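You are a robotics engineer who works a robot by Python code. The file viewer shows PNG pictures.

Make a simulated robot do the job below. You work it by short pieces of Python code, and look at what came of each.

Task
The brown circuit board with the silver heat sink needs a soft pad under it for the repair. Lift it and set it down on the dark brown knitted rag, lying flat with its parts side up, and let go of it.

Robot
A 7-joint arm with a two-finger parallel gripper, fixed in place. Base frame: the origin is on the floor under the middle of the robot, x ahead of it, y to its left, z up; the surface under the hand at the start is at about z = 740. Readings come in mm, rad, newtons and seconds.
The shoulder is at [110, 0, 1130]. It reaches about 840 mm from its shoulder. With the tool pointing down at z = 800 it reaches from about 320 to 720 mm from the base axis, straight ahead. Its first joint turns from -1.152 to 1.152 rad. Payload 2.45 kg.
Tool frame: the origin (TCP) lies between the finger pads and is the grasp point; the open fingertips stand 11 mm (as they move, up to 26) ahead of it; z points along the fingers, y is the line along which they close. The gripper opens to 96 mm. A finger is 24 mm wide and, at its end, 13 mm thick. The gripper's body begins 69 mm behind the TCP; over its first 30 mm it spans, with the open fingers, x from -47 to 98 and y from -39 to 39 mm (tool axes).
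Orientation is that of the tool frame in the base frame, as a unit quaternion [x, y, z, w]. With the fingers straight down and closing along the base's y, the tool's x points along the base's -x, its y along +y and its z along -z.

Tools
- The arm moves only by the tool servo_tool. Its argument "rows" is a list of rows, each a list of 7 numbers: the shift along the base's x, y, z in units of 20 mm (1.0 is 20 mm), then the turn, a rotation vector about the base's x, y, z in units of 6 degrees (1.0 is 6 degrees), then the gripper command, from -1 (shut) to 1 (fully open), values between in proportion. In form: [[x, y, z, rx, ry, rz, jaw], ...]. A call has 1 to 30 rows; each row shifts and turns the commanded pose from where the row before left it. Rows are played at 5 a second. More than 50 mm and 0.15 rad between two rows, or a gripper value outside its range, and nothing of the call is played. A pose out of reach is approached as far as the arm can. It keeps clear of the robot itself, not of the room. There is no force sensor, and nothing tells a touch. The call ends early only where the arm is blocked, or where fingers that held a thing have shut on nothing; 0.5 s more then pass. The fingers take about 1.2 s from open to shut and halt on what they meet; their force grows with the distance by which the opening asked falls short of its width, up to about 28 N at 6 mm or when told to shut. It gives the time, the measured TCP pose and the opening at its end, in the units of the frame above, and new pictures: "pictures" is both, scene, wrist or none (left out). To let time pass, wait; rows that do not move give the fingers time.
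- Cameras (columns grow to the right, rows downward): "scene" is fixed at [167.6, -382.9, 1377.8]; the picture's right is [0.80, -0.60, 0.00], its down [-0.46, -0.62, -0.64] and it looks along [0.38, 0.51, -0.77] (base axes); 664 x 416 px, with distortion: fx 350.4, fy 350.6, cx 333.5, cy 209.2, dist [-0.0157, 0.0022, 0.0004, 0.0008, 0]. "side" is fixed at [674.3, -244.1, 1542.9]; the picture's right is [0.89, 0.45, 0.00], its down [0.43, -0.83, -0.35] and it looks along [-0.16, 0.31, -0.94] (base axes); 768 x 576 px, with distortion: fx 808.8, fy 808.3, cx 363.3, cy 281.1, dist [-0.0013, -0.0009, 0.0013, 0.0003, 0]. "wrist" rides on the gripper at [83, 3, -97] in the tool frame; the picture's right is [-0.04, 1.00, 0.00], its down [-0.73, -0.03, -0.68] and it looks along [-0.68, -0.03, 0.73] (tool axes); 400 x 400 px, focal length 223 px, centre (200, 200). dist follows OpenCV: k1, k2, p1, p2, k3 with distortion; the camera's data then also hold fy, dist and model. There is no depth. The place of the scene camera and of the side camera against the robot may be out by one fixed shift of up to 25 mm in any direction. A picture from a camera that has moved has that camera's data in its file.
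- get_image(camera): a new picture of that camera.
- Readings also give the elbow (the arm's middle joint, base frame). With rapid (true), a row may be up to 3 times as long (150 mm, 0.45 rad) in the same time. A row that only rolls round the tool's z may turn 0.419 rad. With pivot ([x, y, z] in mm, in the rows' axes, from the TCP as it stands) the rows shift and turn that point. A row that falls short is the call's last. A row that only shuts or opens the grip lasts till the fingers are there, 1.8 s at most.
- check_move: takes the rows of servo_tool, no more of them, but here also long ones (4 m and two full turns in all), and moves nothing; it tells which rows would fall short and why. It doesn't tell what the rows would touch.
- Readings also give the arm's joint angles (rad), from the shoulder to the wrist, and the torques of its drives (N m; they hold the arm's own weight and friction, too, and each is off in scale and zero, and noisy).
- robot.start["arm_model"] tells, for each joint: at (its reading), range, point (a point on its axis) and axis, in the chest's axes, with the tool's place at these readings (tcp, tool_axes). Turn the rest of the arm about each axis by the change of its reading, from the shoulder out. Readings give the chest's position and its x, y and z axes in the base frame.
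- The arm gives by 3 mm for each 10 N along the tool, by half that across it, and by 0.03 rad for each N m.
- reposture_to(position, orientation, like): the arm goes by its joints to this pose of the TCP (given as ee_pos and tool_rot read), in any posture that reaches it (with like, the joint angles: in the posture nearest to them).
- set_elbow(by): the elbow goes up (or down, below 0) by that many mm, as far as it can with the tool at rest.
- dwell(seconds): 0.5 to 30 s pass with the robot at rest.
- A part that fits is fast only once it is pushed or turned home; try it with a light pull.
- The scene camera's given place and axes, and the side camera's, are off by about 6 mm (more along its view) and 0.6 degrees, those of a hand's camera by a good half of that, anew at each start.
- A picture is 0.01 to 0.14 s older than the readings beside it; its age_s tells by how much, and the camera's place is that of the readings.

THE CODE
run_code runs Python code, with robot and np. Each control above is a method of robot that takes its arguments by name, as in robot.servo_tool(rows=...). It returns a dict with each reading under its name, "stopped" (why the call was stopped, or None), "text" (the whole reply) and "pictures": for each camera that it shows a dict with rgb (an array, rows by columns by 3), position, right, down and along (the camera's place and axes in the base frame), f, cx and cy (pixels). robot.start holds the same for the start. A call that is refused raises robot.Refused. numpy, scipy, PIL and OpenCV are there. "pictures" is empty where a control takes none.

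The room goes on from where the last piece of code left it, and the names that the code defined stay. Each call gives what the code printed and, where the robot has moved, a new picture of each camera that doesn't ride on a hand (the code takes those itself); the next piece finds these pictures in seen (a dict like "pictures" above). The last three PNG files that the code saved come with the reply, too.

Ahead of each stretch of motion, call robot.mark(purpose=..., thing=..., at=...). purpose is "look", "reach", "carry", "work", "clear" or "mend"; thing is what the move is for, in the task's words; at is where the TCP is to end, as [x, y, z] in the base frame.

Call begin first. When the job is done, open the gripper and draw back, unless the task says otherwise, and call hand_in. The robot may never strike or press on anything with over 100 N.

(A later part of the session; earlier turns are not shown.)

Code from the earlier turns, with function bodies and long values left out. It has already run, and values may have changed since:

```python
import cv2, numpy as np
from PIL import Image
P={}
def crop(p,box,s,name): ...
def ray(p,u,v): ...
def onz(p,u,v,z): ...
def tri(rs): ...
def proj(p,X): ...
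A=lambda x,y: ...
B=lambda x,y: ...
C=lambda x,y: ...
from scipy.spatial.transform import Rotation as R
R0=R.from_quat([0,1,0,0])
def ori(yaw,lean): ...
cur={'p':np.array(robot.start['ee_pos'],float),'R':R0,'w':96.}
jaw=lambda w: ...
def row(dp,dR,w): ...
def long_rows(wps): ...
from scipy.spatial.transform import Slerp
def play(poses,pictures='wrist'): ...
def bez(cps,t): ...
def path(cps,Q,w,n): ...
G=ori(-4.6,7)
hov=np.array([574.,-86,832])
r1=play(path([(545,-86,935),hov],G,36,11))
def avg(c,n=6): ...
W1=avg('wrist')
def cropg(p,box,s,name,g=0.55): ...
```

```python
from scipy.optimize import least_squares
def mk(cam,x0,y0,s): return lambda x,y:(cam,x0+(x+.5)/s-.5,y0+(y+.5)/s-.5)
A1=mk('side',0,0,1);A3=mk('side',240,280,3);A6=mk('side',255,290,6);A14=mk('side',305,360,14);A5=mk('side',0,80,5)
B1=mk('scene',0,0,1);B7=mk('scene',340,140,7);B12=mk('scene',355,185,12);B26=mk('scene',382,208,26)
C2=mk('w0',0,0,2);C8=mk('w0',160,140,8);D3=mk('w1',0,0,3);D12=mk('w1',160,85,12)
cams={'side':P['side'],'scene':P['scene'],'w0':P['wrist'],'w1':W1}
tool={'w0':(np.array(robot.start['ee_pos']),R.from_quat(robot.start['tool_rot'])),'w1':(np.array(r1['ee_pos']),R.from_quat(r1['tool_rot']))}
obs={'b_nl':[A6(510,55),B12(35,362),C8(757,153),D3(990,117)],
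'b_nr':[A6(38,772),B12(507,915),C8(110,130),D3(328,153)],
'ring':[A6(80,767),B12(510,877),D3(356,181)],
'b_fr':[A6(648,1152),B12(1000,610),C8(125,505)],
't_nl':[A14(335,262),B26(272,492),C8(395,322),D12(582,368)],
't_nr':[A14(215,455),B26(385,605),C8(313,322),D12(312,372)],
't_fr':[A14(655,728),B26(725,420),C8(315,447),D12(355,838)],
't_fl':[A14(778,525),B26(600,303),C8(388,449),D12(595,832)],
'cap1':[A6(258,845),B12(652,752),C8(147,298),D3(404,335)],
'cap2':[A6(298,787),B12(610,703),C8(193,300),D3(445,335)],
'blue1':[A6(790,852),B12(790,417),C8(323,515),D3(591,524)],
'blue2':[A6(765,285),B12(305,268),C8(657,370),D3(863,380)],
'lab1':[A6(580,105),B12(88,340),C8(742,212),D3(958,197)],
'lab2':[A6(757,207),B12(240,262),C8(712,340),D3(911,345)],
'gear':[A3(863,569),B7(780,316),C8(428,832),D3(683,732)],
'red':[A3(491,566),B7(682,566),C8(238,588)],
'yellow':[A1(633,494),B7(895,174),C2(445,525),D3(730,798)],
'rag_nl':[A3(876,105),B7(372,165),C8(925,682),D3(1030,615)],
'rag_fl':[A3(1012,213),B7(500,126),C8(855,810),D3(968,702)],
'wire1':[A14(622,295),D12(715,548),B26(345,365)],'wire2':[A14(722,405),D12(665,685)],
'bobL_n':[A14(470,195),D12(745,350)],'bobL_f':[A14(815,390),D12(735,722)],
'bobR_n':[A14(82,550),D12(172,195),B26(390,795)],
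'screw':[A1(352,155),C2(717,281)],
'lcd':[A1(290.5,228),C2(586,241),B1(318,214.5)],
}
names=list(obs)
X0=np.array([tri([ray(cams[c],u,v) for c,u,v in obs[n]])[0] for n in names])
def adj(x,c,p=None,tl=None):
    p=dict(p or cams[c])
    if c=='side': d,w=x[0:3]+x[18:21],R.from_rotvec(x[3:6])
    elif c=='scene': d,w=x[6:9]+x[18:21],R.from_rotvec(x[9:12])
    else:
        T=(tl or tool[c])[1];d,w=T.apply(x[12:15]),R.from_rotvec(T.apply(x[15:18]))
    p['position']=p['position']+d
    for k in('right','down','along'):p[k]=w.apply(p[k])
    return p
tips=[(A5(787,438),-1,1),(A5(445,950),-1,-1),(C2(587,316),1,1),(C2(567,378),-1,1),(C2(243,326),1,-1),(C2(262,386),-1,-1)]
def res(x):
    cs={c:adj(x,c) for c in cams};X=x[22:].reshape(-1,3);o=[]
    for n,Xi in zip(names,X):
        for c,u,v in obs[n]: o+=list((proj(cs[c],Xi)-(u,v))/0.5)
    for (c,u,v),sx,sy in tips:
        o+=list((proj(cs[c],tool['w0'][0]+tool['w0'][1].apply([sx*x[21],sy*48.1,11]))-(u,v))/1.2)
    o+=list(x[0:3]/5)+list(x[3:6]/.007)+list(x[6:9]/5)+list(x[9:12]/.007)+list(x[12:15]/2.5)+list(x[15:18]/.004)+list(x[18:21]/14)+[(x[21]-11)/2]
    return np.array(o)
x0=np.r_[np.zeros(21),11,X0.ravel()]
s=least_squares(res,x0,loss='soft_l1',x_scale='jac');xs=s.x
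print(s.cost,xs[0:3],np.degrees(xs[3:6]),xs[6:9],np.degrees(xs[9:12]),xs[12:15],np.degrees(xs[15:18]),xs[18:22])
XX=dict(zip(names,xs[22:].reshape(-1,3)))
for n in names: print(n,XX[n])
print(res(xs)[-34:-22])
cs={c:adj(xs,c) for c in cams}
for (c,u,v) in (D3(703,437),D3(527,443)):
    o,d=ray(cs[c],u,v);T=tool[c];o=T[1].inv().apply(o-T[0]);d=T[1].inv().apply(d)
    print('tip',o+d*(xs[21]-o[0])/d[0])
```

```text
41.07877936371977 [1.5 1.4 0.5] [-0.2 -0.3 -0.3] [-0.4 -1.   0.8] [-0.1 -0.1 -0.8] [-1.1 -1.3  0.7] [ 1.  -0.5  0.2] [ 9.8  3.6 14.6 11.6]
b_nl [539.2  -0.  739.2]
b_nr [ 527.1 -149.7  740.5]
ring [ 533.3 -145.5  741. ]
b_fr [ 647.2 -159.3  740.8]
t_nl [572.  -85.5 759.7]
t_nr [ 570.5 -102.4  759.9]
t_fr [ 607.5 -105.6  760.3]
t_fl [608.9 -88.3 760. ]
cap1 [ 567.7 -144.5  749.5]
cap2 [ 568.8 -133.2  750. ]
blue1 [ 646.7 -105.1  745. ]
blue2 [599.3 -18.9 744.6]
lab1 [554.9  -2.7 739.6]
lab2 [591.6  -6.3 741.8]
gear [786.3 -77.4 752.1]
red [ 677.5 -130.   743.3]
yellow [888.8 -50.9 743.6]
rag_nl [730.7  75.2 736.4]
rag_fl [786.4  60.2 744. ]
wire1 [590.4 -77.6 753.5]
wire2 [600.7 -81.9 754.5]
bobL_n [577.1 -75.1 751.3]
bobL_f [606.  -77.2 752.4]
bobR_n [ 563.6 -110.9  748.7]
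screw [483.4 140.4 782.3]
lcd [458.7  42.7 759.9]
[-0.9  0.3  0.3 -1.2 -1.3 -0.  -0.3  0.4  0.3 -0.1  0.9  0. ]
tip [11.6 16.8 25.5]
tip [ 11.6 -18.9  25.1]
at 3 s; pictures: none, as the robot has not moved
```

```python
tips1=[(D3(703,437),1),(D3(527,443),-1)]
def camset(x,e):
    cs={c:adj(x,c) for c in cams}
    # w1 is the reference; w0 gets reading noise
    w=R.from_rotvec(e[3:6]);p=dict(cs['w0']);t0=tool['w0'][0]
    p['position']=t0+e[:3]+w.apply(p['position']-t0)
    for k in('right','down','along'):p[k]=w.apply(p[k])
    cs['w0']=p;return cs,(t0+e[:3],w*tool['w0'][1])
def res2(y):
    x,e=y[:-6],y[-6:];cs,T0=camset(x,e);X=x[22:].reshape(-1,3);o=[]
    for n,Xi in zip(names,X):
        for c,u,v in obs[n]: o+=list((proj(cs[c],Xi)-(u,v))/(1.0 if n.startswith('rag') else 0.4))
    for (c,u,v),sx,sy in tips: o+=list((proj(cs[c],T0[0]+T0[1].apply([sx*x[21],sy*48.1,11]))-(u,v))/1.0)
    for (c,u,v),sy in tips1: o+=list((proj(cs[c],tool['w1'][0]+tool['w1'][1].apply([x[21],sy*17.9,25.5]))-(u,v))/0.7)
    o+=list(x[0:3]/5)+list(x[3:6]/.01)+list(x[6:9]/5)+list(x[9:12]/.01)+list(x[12:15]/3)+list(x[15:18]/.006)+list(x[18:21]/14)+[(x[21]-11)/2]+list(e[:3]/1.)+list(e[3:]/.004)
    return np.array(o)
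s=least_squares(res2,np.r_[xs,np.zeros(6)],loss='soft_l1',x_scale='jac');xs=s.x[:-6];es=s.x[-6:]
print(s.cost,xs[12:15],np.degrees(xs[15:18]),xs[18:22],es[:3],np.degrees(es[3:]))
XX=dict(zip(names,xs[22:].reshape(-1,3)));cs,_=camset(xs,es)
for n in names: print(n,XX[n])
tc=np.mean([XX[k] for k in('t_nl','t_nr','t_fr','t_fl')],0);d=XX['t_fl']+XX['t_fr']-XX['t_nl']-XX['t_nr']
print('trafo',tc,np.degrees(np.arctan2(d[1],d[0])),'in tool',tool['w1'][1].inv().apply(tc-tool['w1'][0]))
# top view
def ortho(p,z,x0,x1,y0,y1,s=3):
    xs_=np.arange(x1,x0,-1/s);ys_=np.arange(y1,y0,-1/s)
    Xg,Yg=np.meshgrid(xs_,ys_,indexing='ij');d=np.stack([Xg,Yg,np.full_like(Xg,z)],-1)-p['position']
    c=np.stack([d@p['right'],d@p['down'],d@p['along']],-1).reshape(-1,3)
    K=np.array([[p['f'],0,p['cx']],[0,p.get('fy',p['f']),p['cy']],[0,0,1.]])
    uv=cv2.projectPoints(c,np.zeros(3),np.zeros(3),K,np.array(p.get('dist',np.zeros(5)),float))[0].reshape(*Xg.shape,2).astype(np.float32)
    im=cv2.remap((255*(p['rgb']/255.)**.7).astype(np.uint8),uv[...,0],uv[...,1],cv2.INTER_CUBIC)
    return im,(lambda X:(int((y1-X[1])*s),int((x1-X[0])*s)))
im,tp=ortho(cs['side'],742,500,850,-200,130)
Image.fromarray(im).save('a.png')
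rag=np.array([onz(cs['side'],*A3(*q)[1:],742) for q in((577,403),(712,526),(1012,213),(876,105))]);print(rag,rag.mean(0))
box=np.array([onz(cs['side'],*A3(*q)[1:],752) for q in((708,562),(858,488),(944,642),(790,720))]);print(box)
cropg(P['scene'],(385,150,475,210),12,'b.png')
```

```text
39.45408163569435 [-2.1 -1.5  0.5] [ 0.7 -0.2  0.1] [10.5  2.6 11.3 11.4] [ 0.9 -0.6 -0.2] [-0.2 -0.3  0.1]
b_nl [538.8   0.6 739.9]
b_nr [ 526.9 -148.6  741. ]
ring [ 533.  -144.5  741.3]
b_fr [ 646.5 -158.1  741. ]
t_nl [571.6 -84.8 760.1]
t_nr [ 570.1 -101.6  760.4]
t_fr [ 606.9 -104.7  760.5]
t_fl [608.3 -87.4 760.3]
cap1 [ 567.3 -143.5  749.8]
cap2 [ 568.4 -132.2  750.3]
blue1 [ 645.9 -104.1  745. ]
blue2 [598.7 -18.2 745.2]
lab1 [554.4  -2.2 740.3]
lab2 [591.   -5.7 742.5]
gear [785.1 -76.3 751.4]
red [ 676.7 -128.9  743.5]
yellow [887.5 -49.6 742.5]
rag_nl [729.4  76.1 737. ]
rag_fl [785.1  61.1 744. ]
wire1 [589.9 -76.8 753.9]
wire2 [600.1 -81.1 754.8]
bobL_n [576.6 -74.3 751.7]
bobL_f [605.5 -76.4 752.7]
bobR_n [ 563.2 -110.   749. ]
screw [483.1 140.2 783. ]
lcd [458.6  42.9 760.7]
trafo [589.2 -94.6 760.3] -4.532638606461505 in tool [-6.5 -6.3 74. ]
[[679.1 -67.  742. ]
 [736.3 -83.9 742. ]
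 [785.6  61.  742. ]
 [728.4  76.1 742. ]] [732.4  -3.4 742. ]
[[ 739.2  -97.   752. ]
 [ 773.5  -52.9  752. ]
 [ 817.2  -85.8  752. ]
 [ 782.5 -130.4  752. ]]
at 3 s; pictures: a.png, b.png
```

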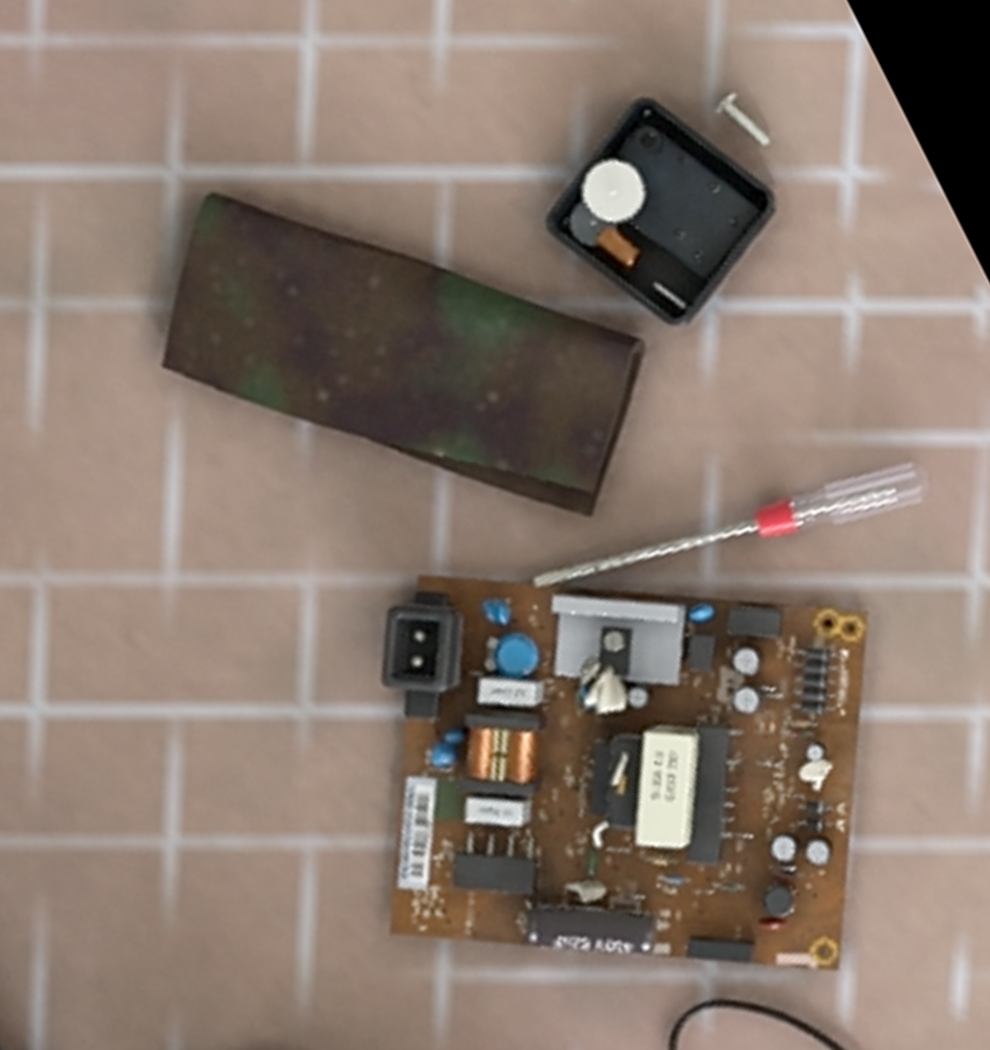

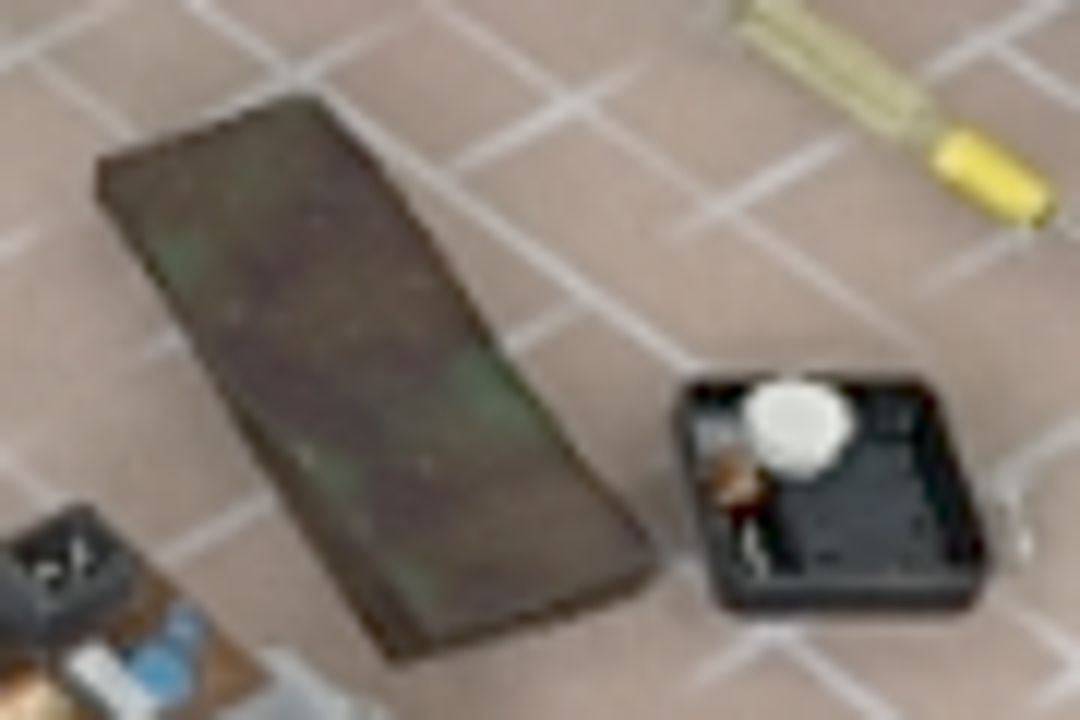

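```python
gp=np.array([584.5,-93.1,779.6])
robot.mark(purpose='reach',thing='brown circuit board',at=gp.tolist())
r2=play(path([(582,-93,808),gp],G,36,6),pictures='none')
W2=avg('wrist');tool['w2']=(np.array(r2['ee_pos']),R.from_quat(r2['tool_rot']));cams['w2']=W2
c2=adj(xs,'w2')
for k in('t_nl','t_nr','t_fr','t_fl','bobL_n','bobR_n'): print(k,(proj(c2,XX[k])-(150,90)+.5)*10-.5)
cropg(W2,(150,90,260,200),10,'c.png',.7)
crop(W2,(0,0,400,400),3,'a.png')
S2=avg('scene');cropg(S2,(375,195,430,250),18,'b.png',.7)
```

```text
clock: 4.3
ee_pos: [585.8, -93.8, 780.5]
tool_rot: [0.04, 0.997, -0.005, 0.061]
width: 36.1
joint angles: [0.201, 1.107, 0.0, 1.574, 0.031, 0.337, -0.148]
joint torques: [-0.3, -13.31, -0.82, -1.82, -0.06, -0.22, 0.1]
elbow: [403.9, -59.7, 1248.4]
joints allow a turn about the tool's z of: [4.014, -3.665]
chest position: [109.3, -0.9, 1129.6]
chest axes: [[1.0, 0.0, 0.0], [0.0, 1.0, 0.0], [0.0, 0.0, 1.0]]
t_nl [690.3 559.9]
t_nr [390.6 569.3]
t_fr [ 432.4 1012.4]
t_fl [ 684. 1005.]
bobL_n [864.  527.3]
bobR_n [235.1 364.7]
at 4 s; pictures: scene, side, c.png, a.png, b.png
```

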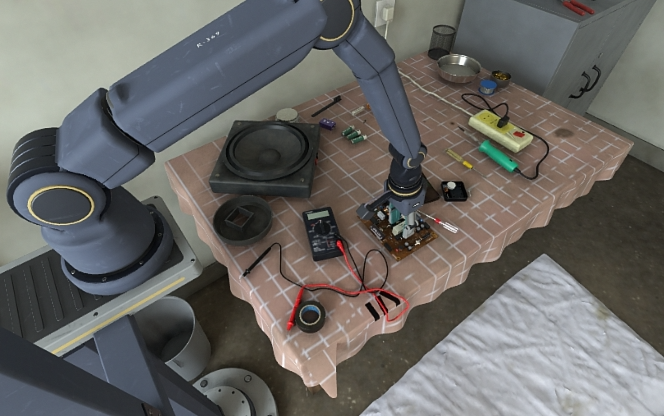

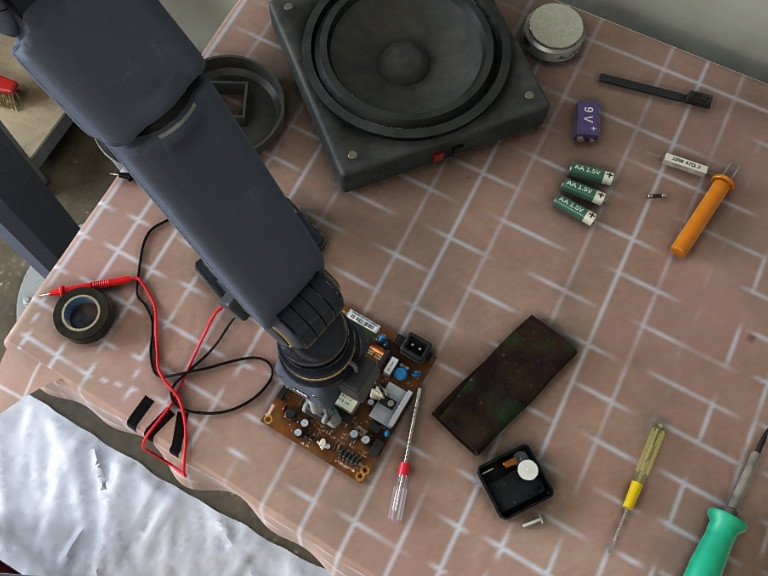

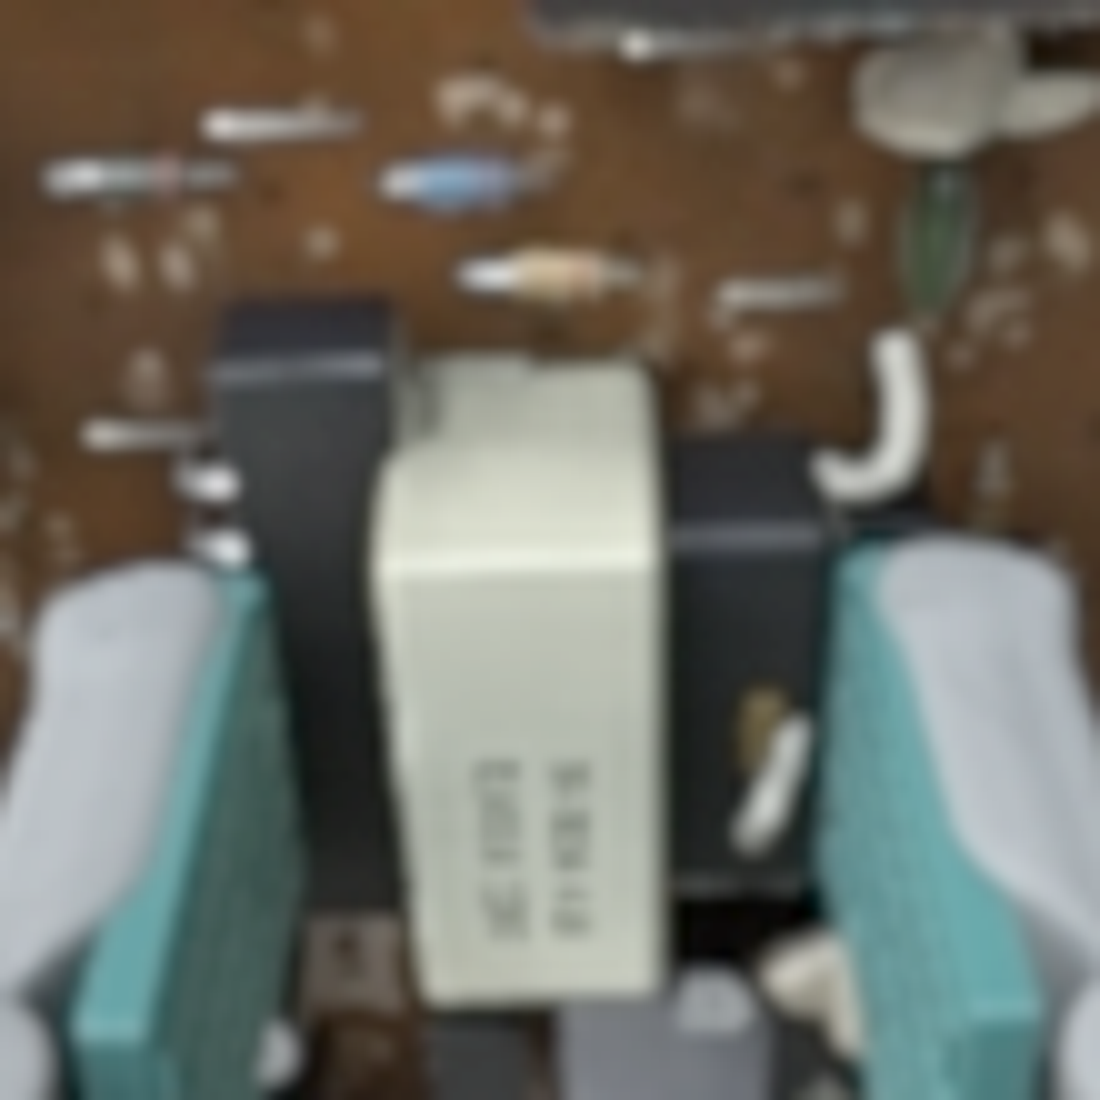

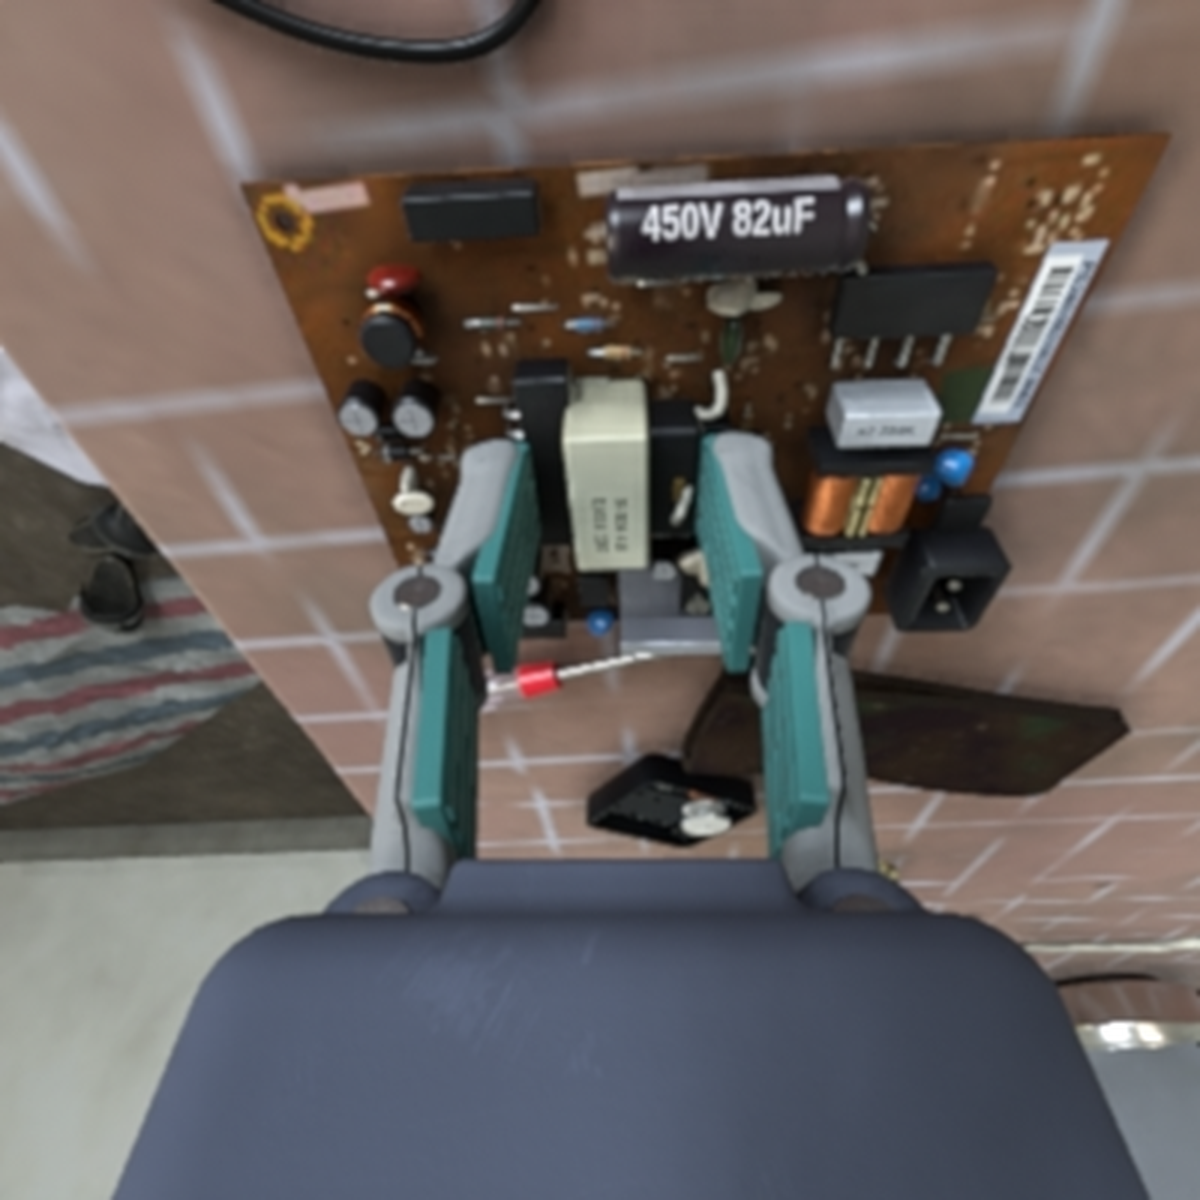

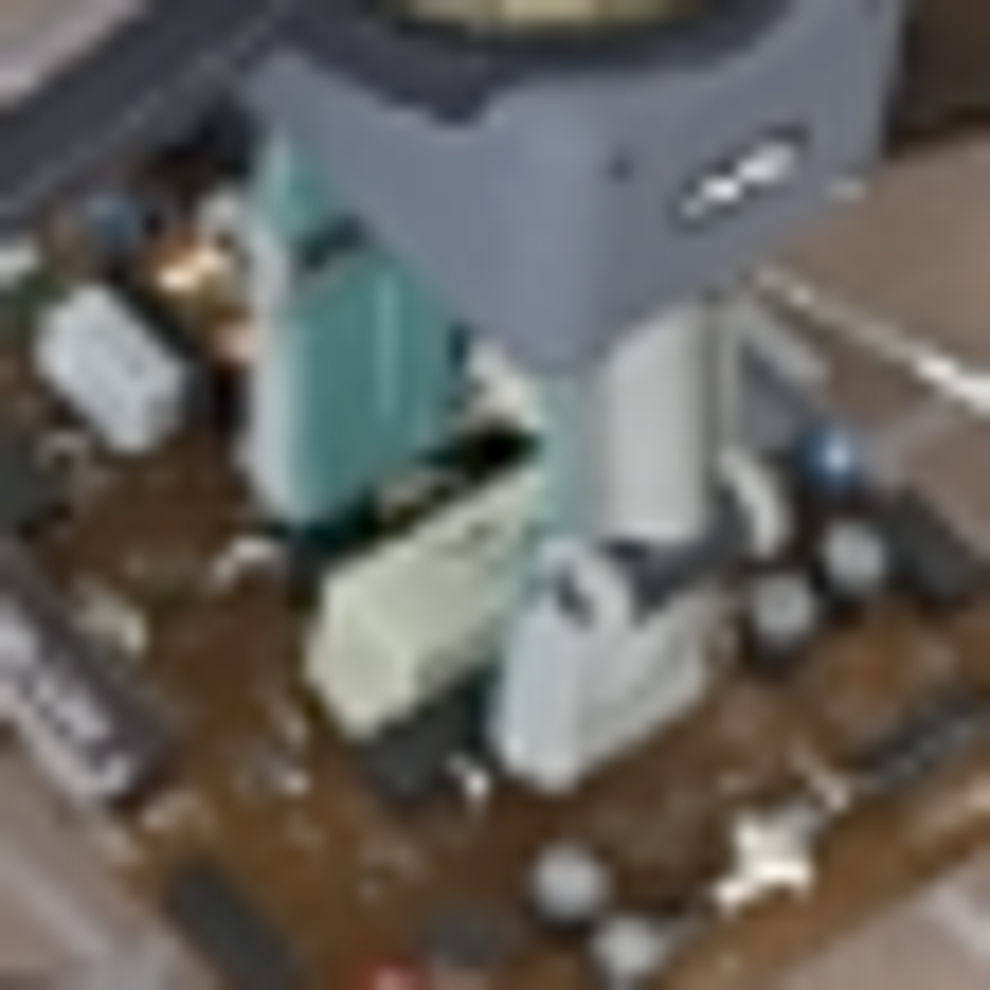

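```python
E3=mk('w2',0,0,3);E10=mk('w2',150,90,10);B18=mk('scene',375,195,18);Bb=mk('scene',385,150,12)
add={'b_nl':E3(1170,133),'b_nr':E3(241,185),'ring':E3(284,222),'t_nl':E10(668,555),'t_nr':E10(372,565),'t_fr':E10(420,1007),'t_fl':E10(667,997),
'cap1':E3(358,418),'cap2':E3(412,418),'blue1':E3(600,622),'blue2':E3(954,467),'lab1':E3(1109,240),'lab2':E3(1019,422),'gear':E3(706,822),'red':E3(538,680),
'rag_nl':E3(1120,710),'rag_fl':E3(1050,793),'wire1':E10(795,725),'wire2':E10(748,843),'bobL_n':E10(835,528),'bobR_n':E10(212,370)}
for k,v in add.items(): obs[k].append(v)
obs['rag_nl']=[A3(876,105),Bb(95,200),C8(925,682),D3(1030,615),E3(1120,710)]
obs['rag_nl_top']=[A3(876,106),Bb(97,160),C8(932,700),D3(1038,632),E3(1130,731)]
obs['rag_fr_top']=[A3(712,522),Bb(657,555),D3(662,662),E3(685,757)]
obs['box_l']=[A3(858,490),Bb(675,380),D3(726,715),E3(756,803)]
obs['box_r']=[A3(790,718),Bb(985,580),D3(581,728),E3(588,818)]
names=list(obs)
def camset(x,e):
    cs={c:adj(x,c) for c in cams};Ts={'w2':tool['w2']}
    for c,ee in (('w0',e[:6]),('w1',e[6:])):
        w=R.from_rotvec(ee[3:6]);p=dict(cs[c]);t0=tool[c][0]
        p['position']=t0+ee[:3]+w.apply(p['position']-t0)
        for k in('right','down','along'):p[k]=w.apply(p[k])
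        cs[c]=p;Ts[c]=(t0+ee[:3],w*tool[c][1])
    return cs,Ts
def res3(y):
    x,e=y[:-12],y[-12:];cs,Ts=camset(x,e);X=x[22:].reshape(-1,3);o=[]
    for n,Xi in zip(names,X):
        for c,u,v in obs[n]: o+=list((proj(cs[c],Xi)-(u,v))/(1.0 if n[:3] in('rag','box') else 0.4))
    for (c,u,v),sx,sy in tips: o+=list((proj(cs[c],Ts['w0'][0]+Ts['w0'][1].apply([sx*x[21],sy*48.1,11]))-(u,v))/1.0)
    for (c,u,v),sx,sy in [(E10(838,545),1,1),(E10(268,568),1,-1),(E10(815,865),-1,1),(E10(307,875),-1,-1),(B18(305,530),1,1),(B18(455,420),-1,1)]:
        o+=list((proj(cs[c],Ts['w2'][0]+Ts['w2'][1].apply([sx*x[21],sy*18,25.4]))-(u,v))/0.7)
    o+=list(x[0:3]/5)+list(x[3:6]/.01)+list(x[6:9]/5)+list(x[9:12]/.01)+list(x[12:15]/3)+list(x[15:18]/.006)+list(x[18:21]/14)+[(x[21]-11)/2]+list(e/np.array([.7,.7,.7,.004,.004,.004]*2))
    return np.array(o)
cs,_=camset(xs,np.zeros(12))
X0=np.array([tri([ray(cs[c],u,v) for c,u,v in obs[n]])[0] for n in names])
s=least_squares(res3,np.r_[xs[:22],X0.ravel(),np.zeros(12)],loss='soft_l1',x_scale='jac',max_nfev=25);xs=s.x[:-12];es=s.x[-12:]
print(s.cost,xs[12:15],np.degrees(xs[15:18]),xs[18:22])
XX=dict(zip(names,xs[22:].reshape(-1,3)));cs,_=camset(xs,es)
T2=tool['w2']
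for n in names: print(n,XX[n],T2[1].inv().apply(XX[n]-T2[0]))
def ncc(a,b):
    a=a.astype(float).mean(-1);b=b.astype(float).mean(-1);a-=a.mean();b-=b.mean();return (a*b).sum()/np.sqrt((a*a).sum()*(b*b).sum())
for reg in [(500,523,-120,10),(560,640,15,70),(560,660,-200,-170),(660,700,20,90),(700,780,85,130)]:
    zs=np.arange(728,746,.5)
    sc=[ncc(ortho(cs['side'],z,*reg,s=1)[0],ortho(cs['w2'],z,*reg,s=1)[0]) for z in zs]
    print('table',reg,zs[np.argmax(sc)],round(max(sc),2))
cropg(W2,(215,210,385,280),7,'c.png',.45)
```

```text
70.77847687961201 [-2.1 -0.4 -0.9] [ 1.2 -0.4  0.2] [12.1  4.2 15.5 11.9]
b_nl [539.4  -0.8 739.1] [58.3 89.2 34.1]
b_nr [ 527.8 -150.8  741.8] [ 57.6 -61.3  32.3]
ring [ 534.  -146.5  741.8] [ 51.8 -56.5  32.9]
b_fr [ 648.  -159.9  741.6] [-62.  -60.6  47.1]
t_nl [572.6 -86.1 760. ] [16.2  6.7 18.7]
t_nr [ 571.1 -103.   760.3] [ 16.2 -10.3  18.4]
t_fr [ 608.2 -106.1  760.7] [-20.7 -10.4  22.5]
t_fl [609.5 -88.8 760.3] [-20.6   7.   22.9]
cap1 [ 568.5 -145.3  750.4] [ 16.8 -52.6  28.6]
cap2 [ 569.5 -134.1  750.8] [ 16.6 -41.3  28.1]
blue1 [ 647.2 -105.6  745.3] [-57.4  -6.7  42.5]
blue2 [599.5 -19.5 745. ] [-3.3 75.3 35.8]
lab1 [555.   -3.6 739.7] [42.6 87.7 35.4]
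lab2 [591.8  -6.9 741.3] [ 5.7 87.3 38.3]
gear [786.9 -77.  751.1] [-194.1   33.1   53.3]
red [ 678.1 -130.5  743.8] [-89.8 -28.9  48.1]
yellow [889.5 -50.3 742.6] [-292.3   68.    73.8]
rag_nl [730.3  75.3 735.5] [-124.1  180.4   59.6]
rag_fl [786.   61.6 743.1] [-181.2  171.1   59.1]
wire1 [590.9 -78.6 754.3] [-0.6 15.7 26.4]
wire2 [601.2 -82.5 754.3] [-11.2  12.6  27.7]
bobL_n [577.6 -76.  752. ] [13.  17.2 27. ]
bobL_f [606.5 -77.8 752.7] [-15.9  17.8  29.8]
bobR_n [ 564.2 -111.8  749.6] [ 23.8 -19.5  28.3]
screw [482.9 139.6 781.4] [120.1 224.4 -16.8]
lcd [458.7  41.6 759.9] [139.  124.8   3. ]
rag_nl_top [729.2  73.8 744.9] [-124.3  178.8   50.2]
rag_fr_top [737.2 -84.2 744.2] [-144.6   22.    54.3]
box_l [775.8 -54.5 749. ] [-181.    54.6   53.7]
box_r [ 784.9 -129.6  748.2] [-195.9  -19.5   56.7]
table (500, 523, -120, 10) 740.0 0.05
table (560, 640, 15, 70) 735.5 0.08
table (560, 660, -200, -170) 736.5 0.67
table (660, 700, 20, 90) 735.0 -0.12
table (700, 780, 85, 130) 745.5 -0.17
at 4 s; pictures: c.png
```

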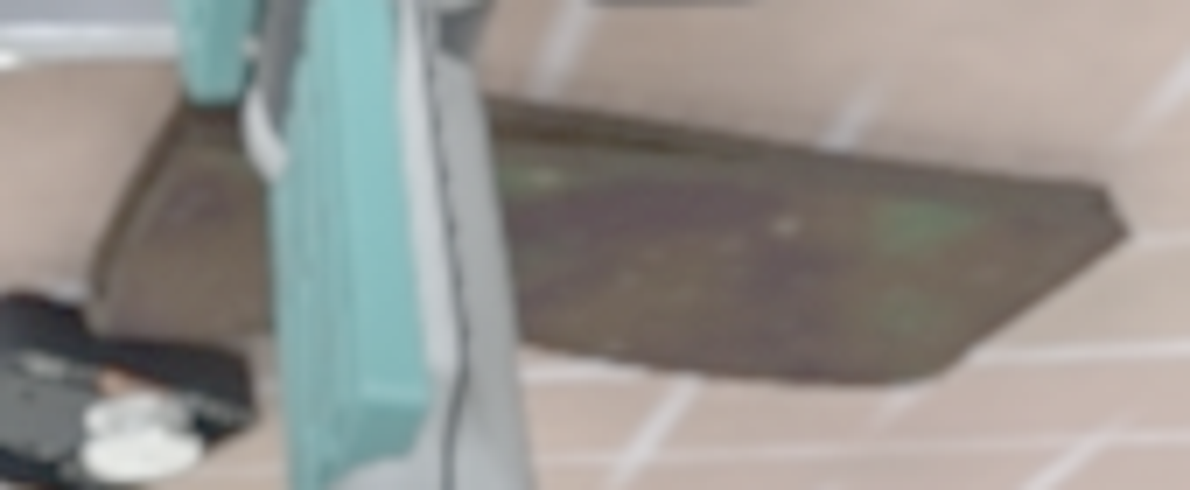

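```python
gp2=gp+G.apply([0,-1.6,0])
robot.mark(purpose='reach',thing='brown circuit board',at=gp2.tolist())
r3=play([(gp2,G,28),(gp2,G,0)],pictures='wrist')
W3=r3['pictures']['wrist'];crop(W3,(0,0,400,400),3,'a.png')
if 12.5<r3['width']<19:
    robot.mark(purpose='carry',thing='brown circuit board',at=[718,2,789])
    r4=play(path([gp2+[0,0,20],gp2+[3,2,38]],G,0,5),pictures='wrist')
    W4=r4['pictures']['wrist'];crop(W4,(0,0,400,400),3,'c.png')
```

```text
clock: 5.1
ee_pos: [584.9, -95.3, 780.6]
tool_rot: [0.04, 0.997, -0.005, 0.061]
width: 27.6
joint angles: [0.204, 1.107, 0.002, 1.576, 0.031, 0.337, -0.152]
joint torques: [0.21, -12.0, -0.15, -1.51, -0.04, -0.07, 0.0]
elbow: [403.5, -58.7, 1252.0]
joints allow a turn about the tool's z of: [4.014, -3.665]
chest position: [109.3, -0.9, 1129.6]
chest axes: [[1.0, 0.0, 0.0], [0.0, 1.0, 0.0], [0.0, 0.0, 1.0]]
at 5 s; pictures: scene, side, a.png
```

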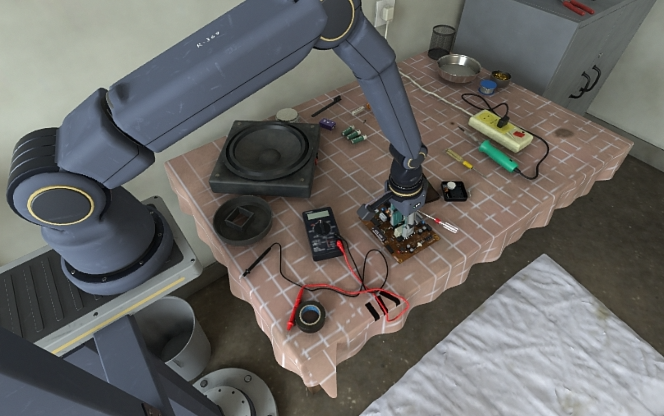

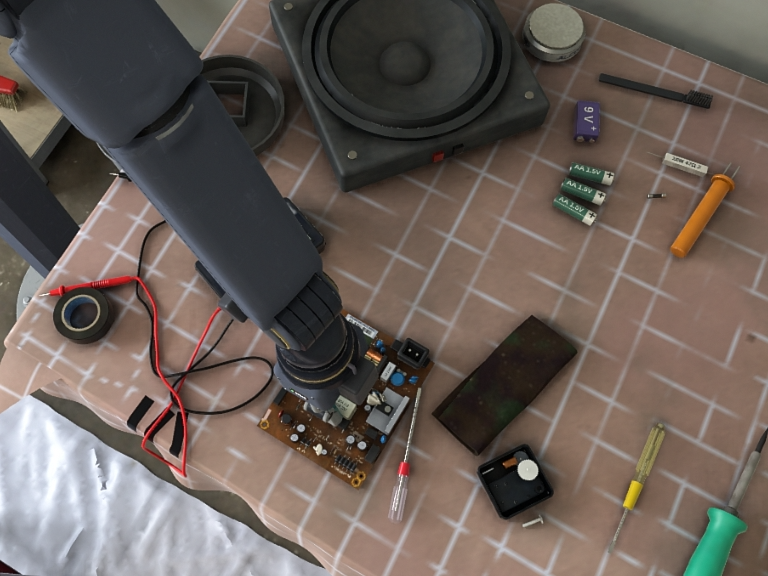

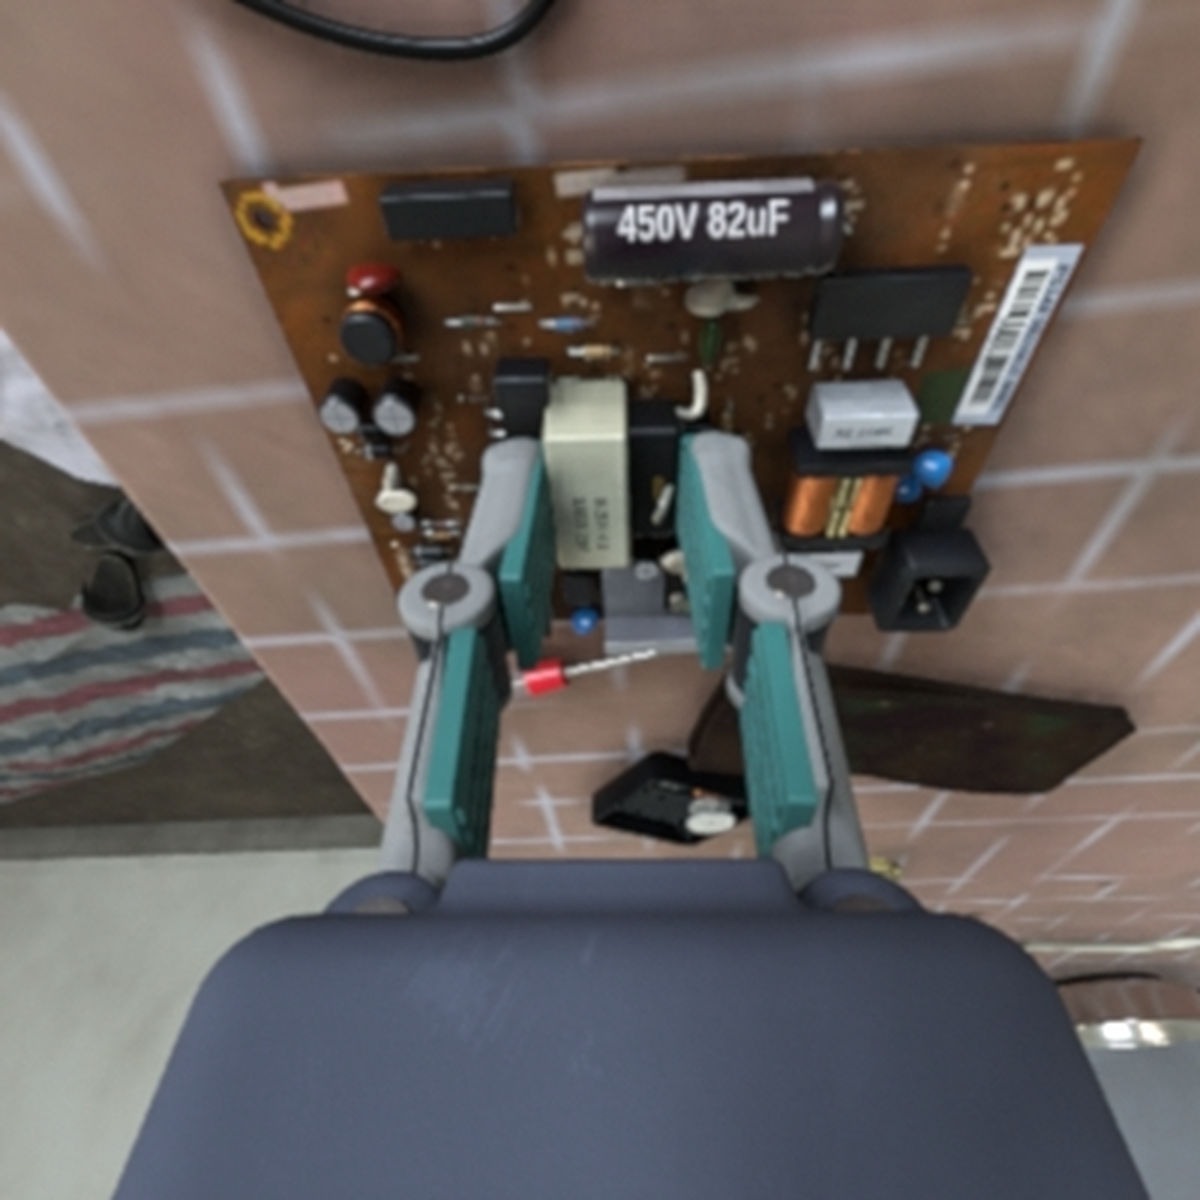

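```python
rr=robot.get_image(camera='wrist');print(rr['text'])
W3=avg('wrist');cropg(W3,(150,90,260,200),10,'c.png',.5)
S3=avg('scene');cropg(S3,(375,195,430,250),18,'b.png',.55)
```

```text
taken
at 5 s; pictures: c.png, b.png
```

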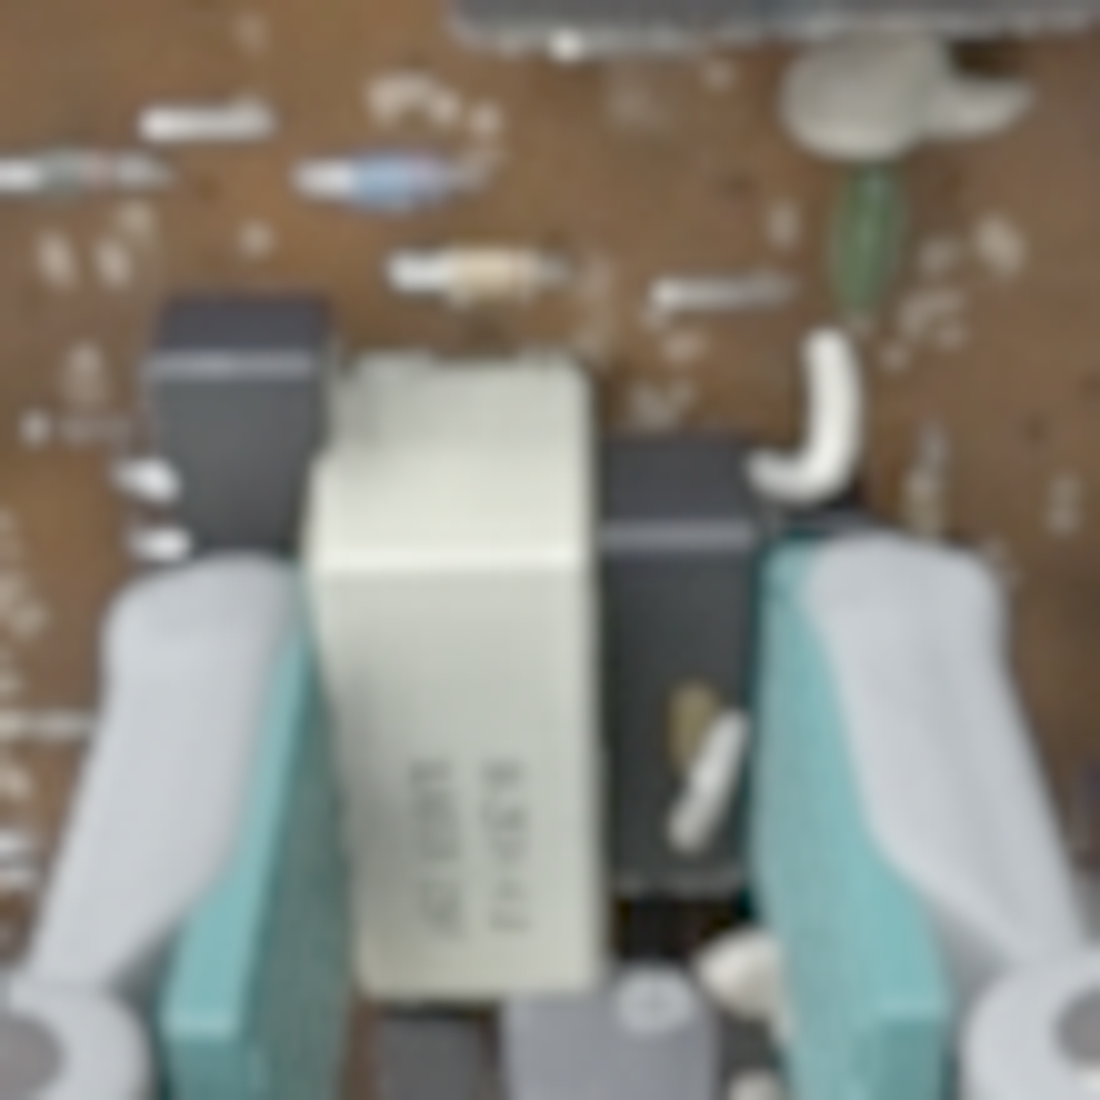

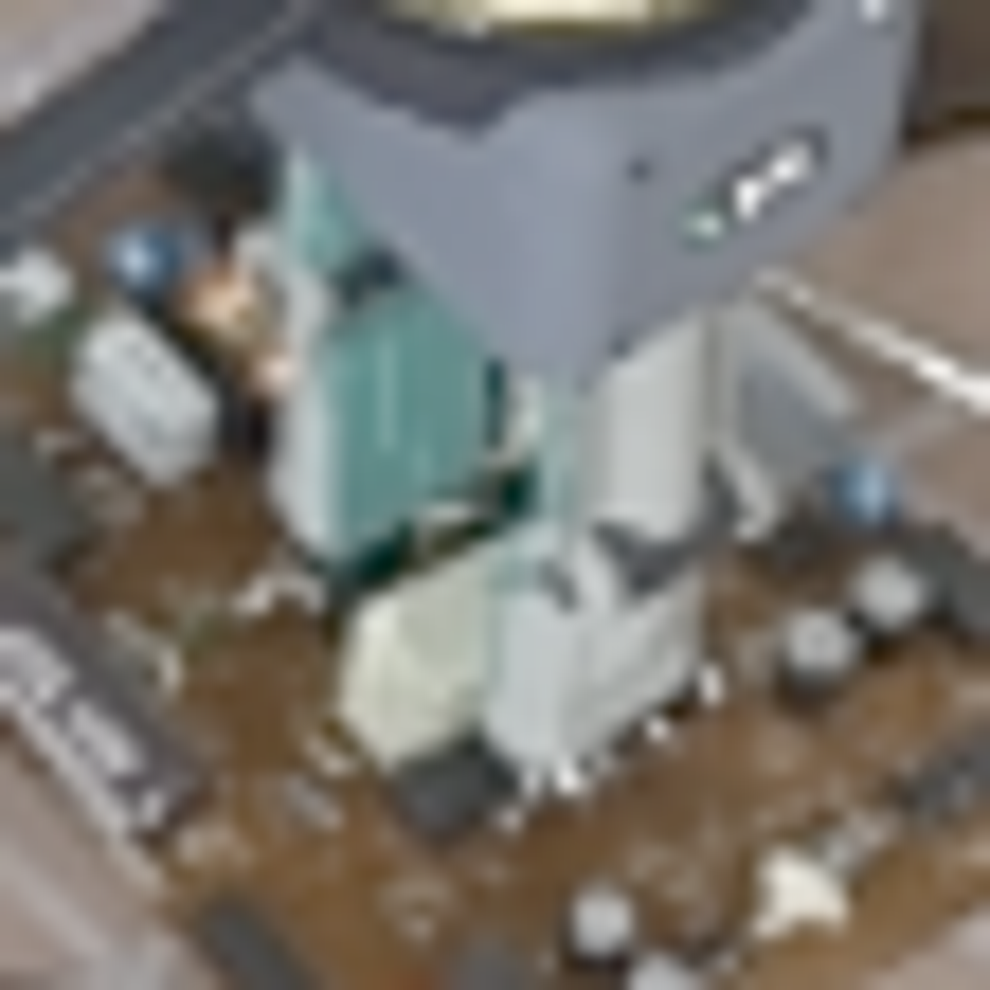

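```python
for lean in (0,2,3,4):
    for x in (721,726):
        H=ori(-37,lean)
        print(lean,x,robot.check_move(rows=long_rows([((585,-95,820),ori(-4.6,lean),0),((x,6,815),H,0),((x,6,784),H,0)]))['text'])
```

```text
0 721 every row is in reach
0 726 would fall short: row 3 (row 3: the arm is stretched; short by 20.0 mm and 0.0 rad; no clear posture reaches the last pose from here; it does with the tool turned by [0.035, -0.262, 0.0] rad about the base axes)
2 721 every row is in reach
2 726 every row is in reach
3 721 every row is in reach
3 726 every row is in reach
4 721 every row is in reach
4 726 every row is in reach
at 5 s; pictures: scene, side
```

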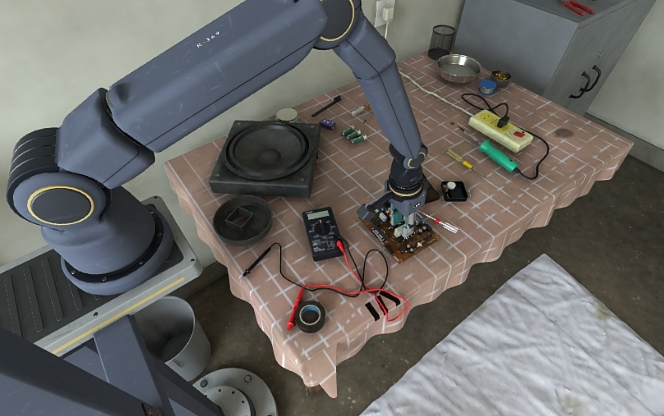

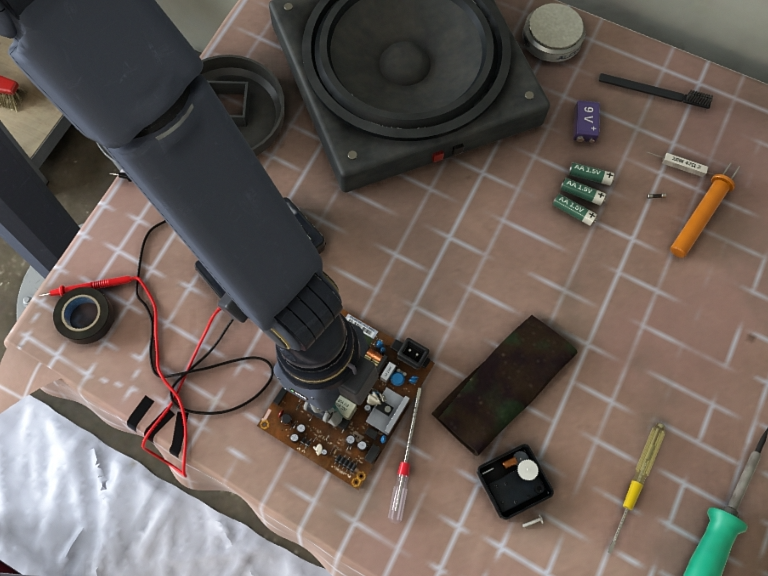

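```python
G2=ori(-4.6,3)
tip=gp2+G.apply([0,0,26])+np.array([2.5,-0.2,-3.8])
gp3=tip-G2.apply([0,0,26]);print(gp3)
robot.mark(purpose='mend',thing='brown circuit board',at=gp3.tolist())
r=play([(gp2,G,35),((gp2+gp3)/2,ori(-4.6,5),35),(gp3,G2,35),(gp3,G2,35),(gp3,G2,0)],pictures='none');r3=r
W3=avg('wrist');cropg(W3,(150,90,260,200),10,'c.png',.5);crop(W3,(0,0,400,400),3,'a.png')
S3=avg('scene');cropg(S3,(375,195,430,250),18,'b.png',.55)
SD3=avg('side')
```

```text
[588.7 -95.  776. ]
clock: 7.3
ee_pos: [589.9, -95.1, 778.8]
tool_rot: [0.041, 0.999, -0.003, 0.026]
width: 27.6
joint angles: [0.19, 1.14, -0.012, 1.477, 0.028, 0.473, -0.14]
joint torques: [-0.31, -9.22, -0.12, -1.36, 0.14, -0.09, 0.15]
elbow: [411.0, -59.9, 1238.6]
joints allow a turn about the tool's z of: [3.84, -3.665]
chest position: [109.2, -0.9, 1129.6]
chest axes: [[1.0, 0.0, 0.0001], [0.0, 1.0, 0.0], [-0.0001, 0.0, 1.0]]
at 7 s; pictures: scene, side, c.png, a.png, b.png
```

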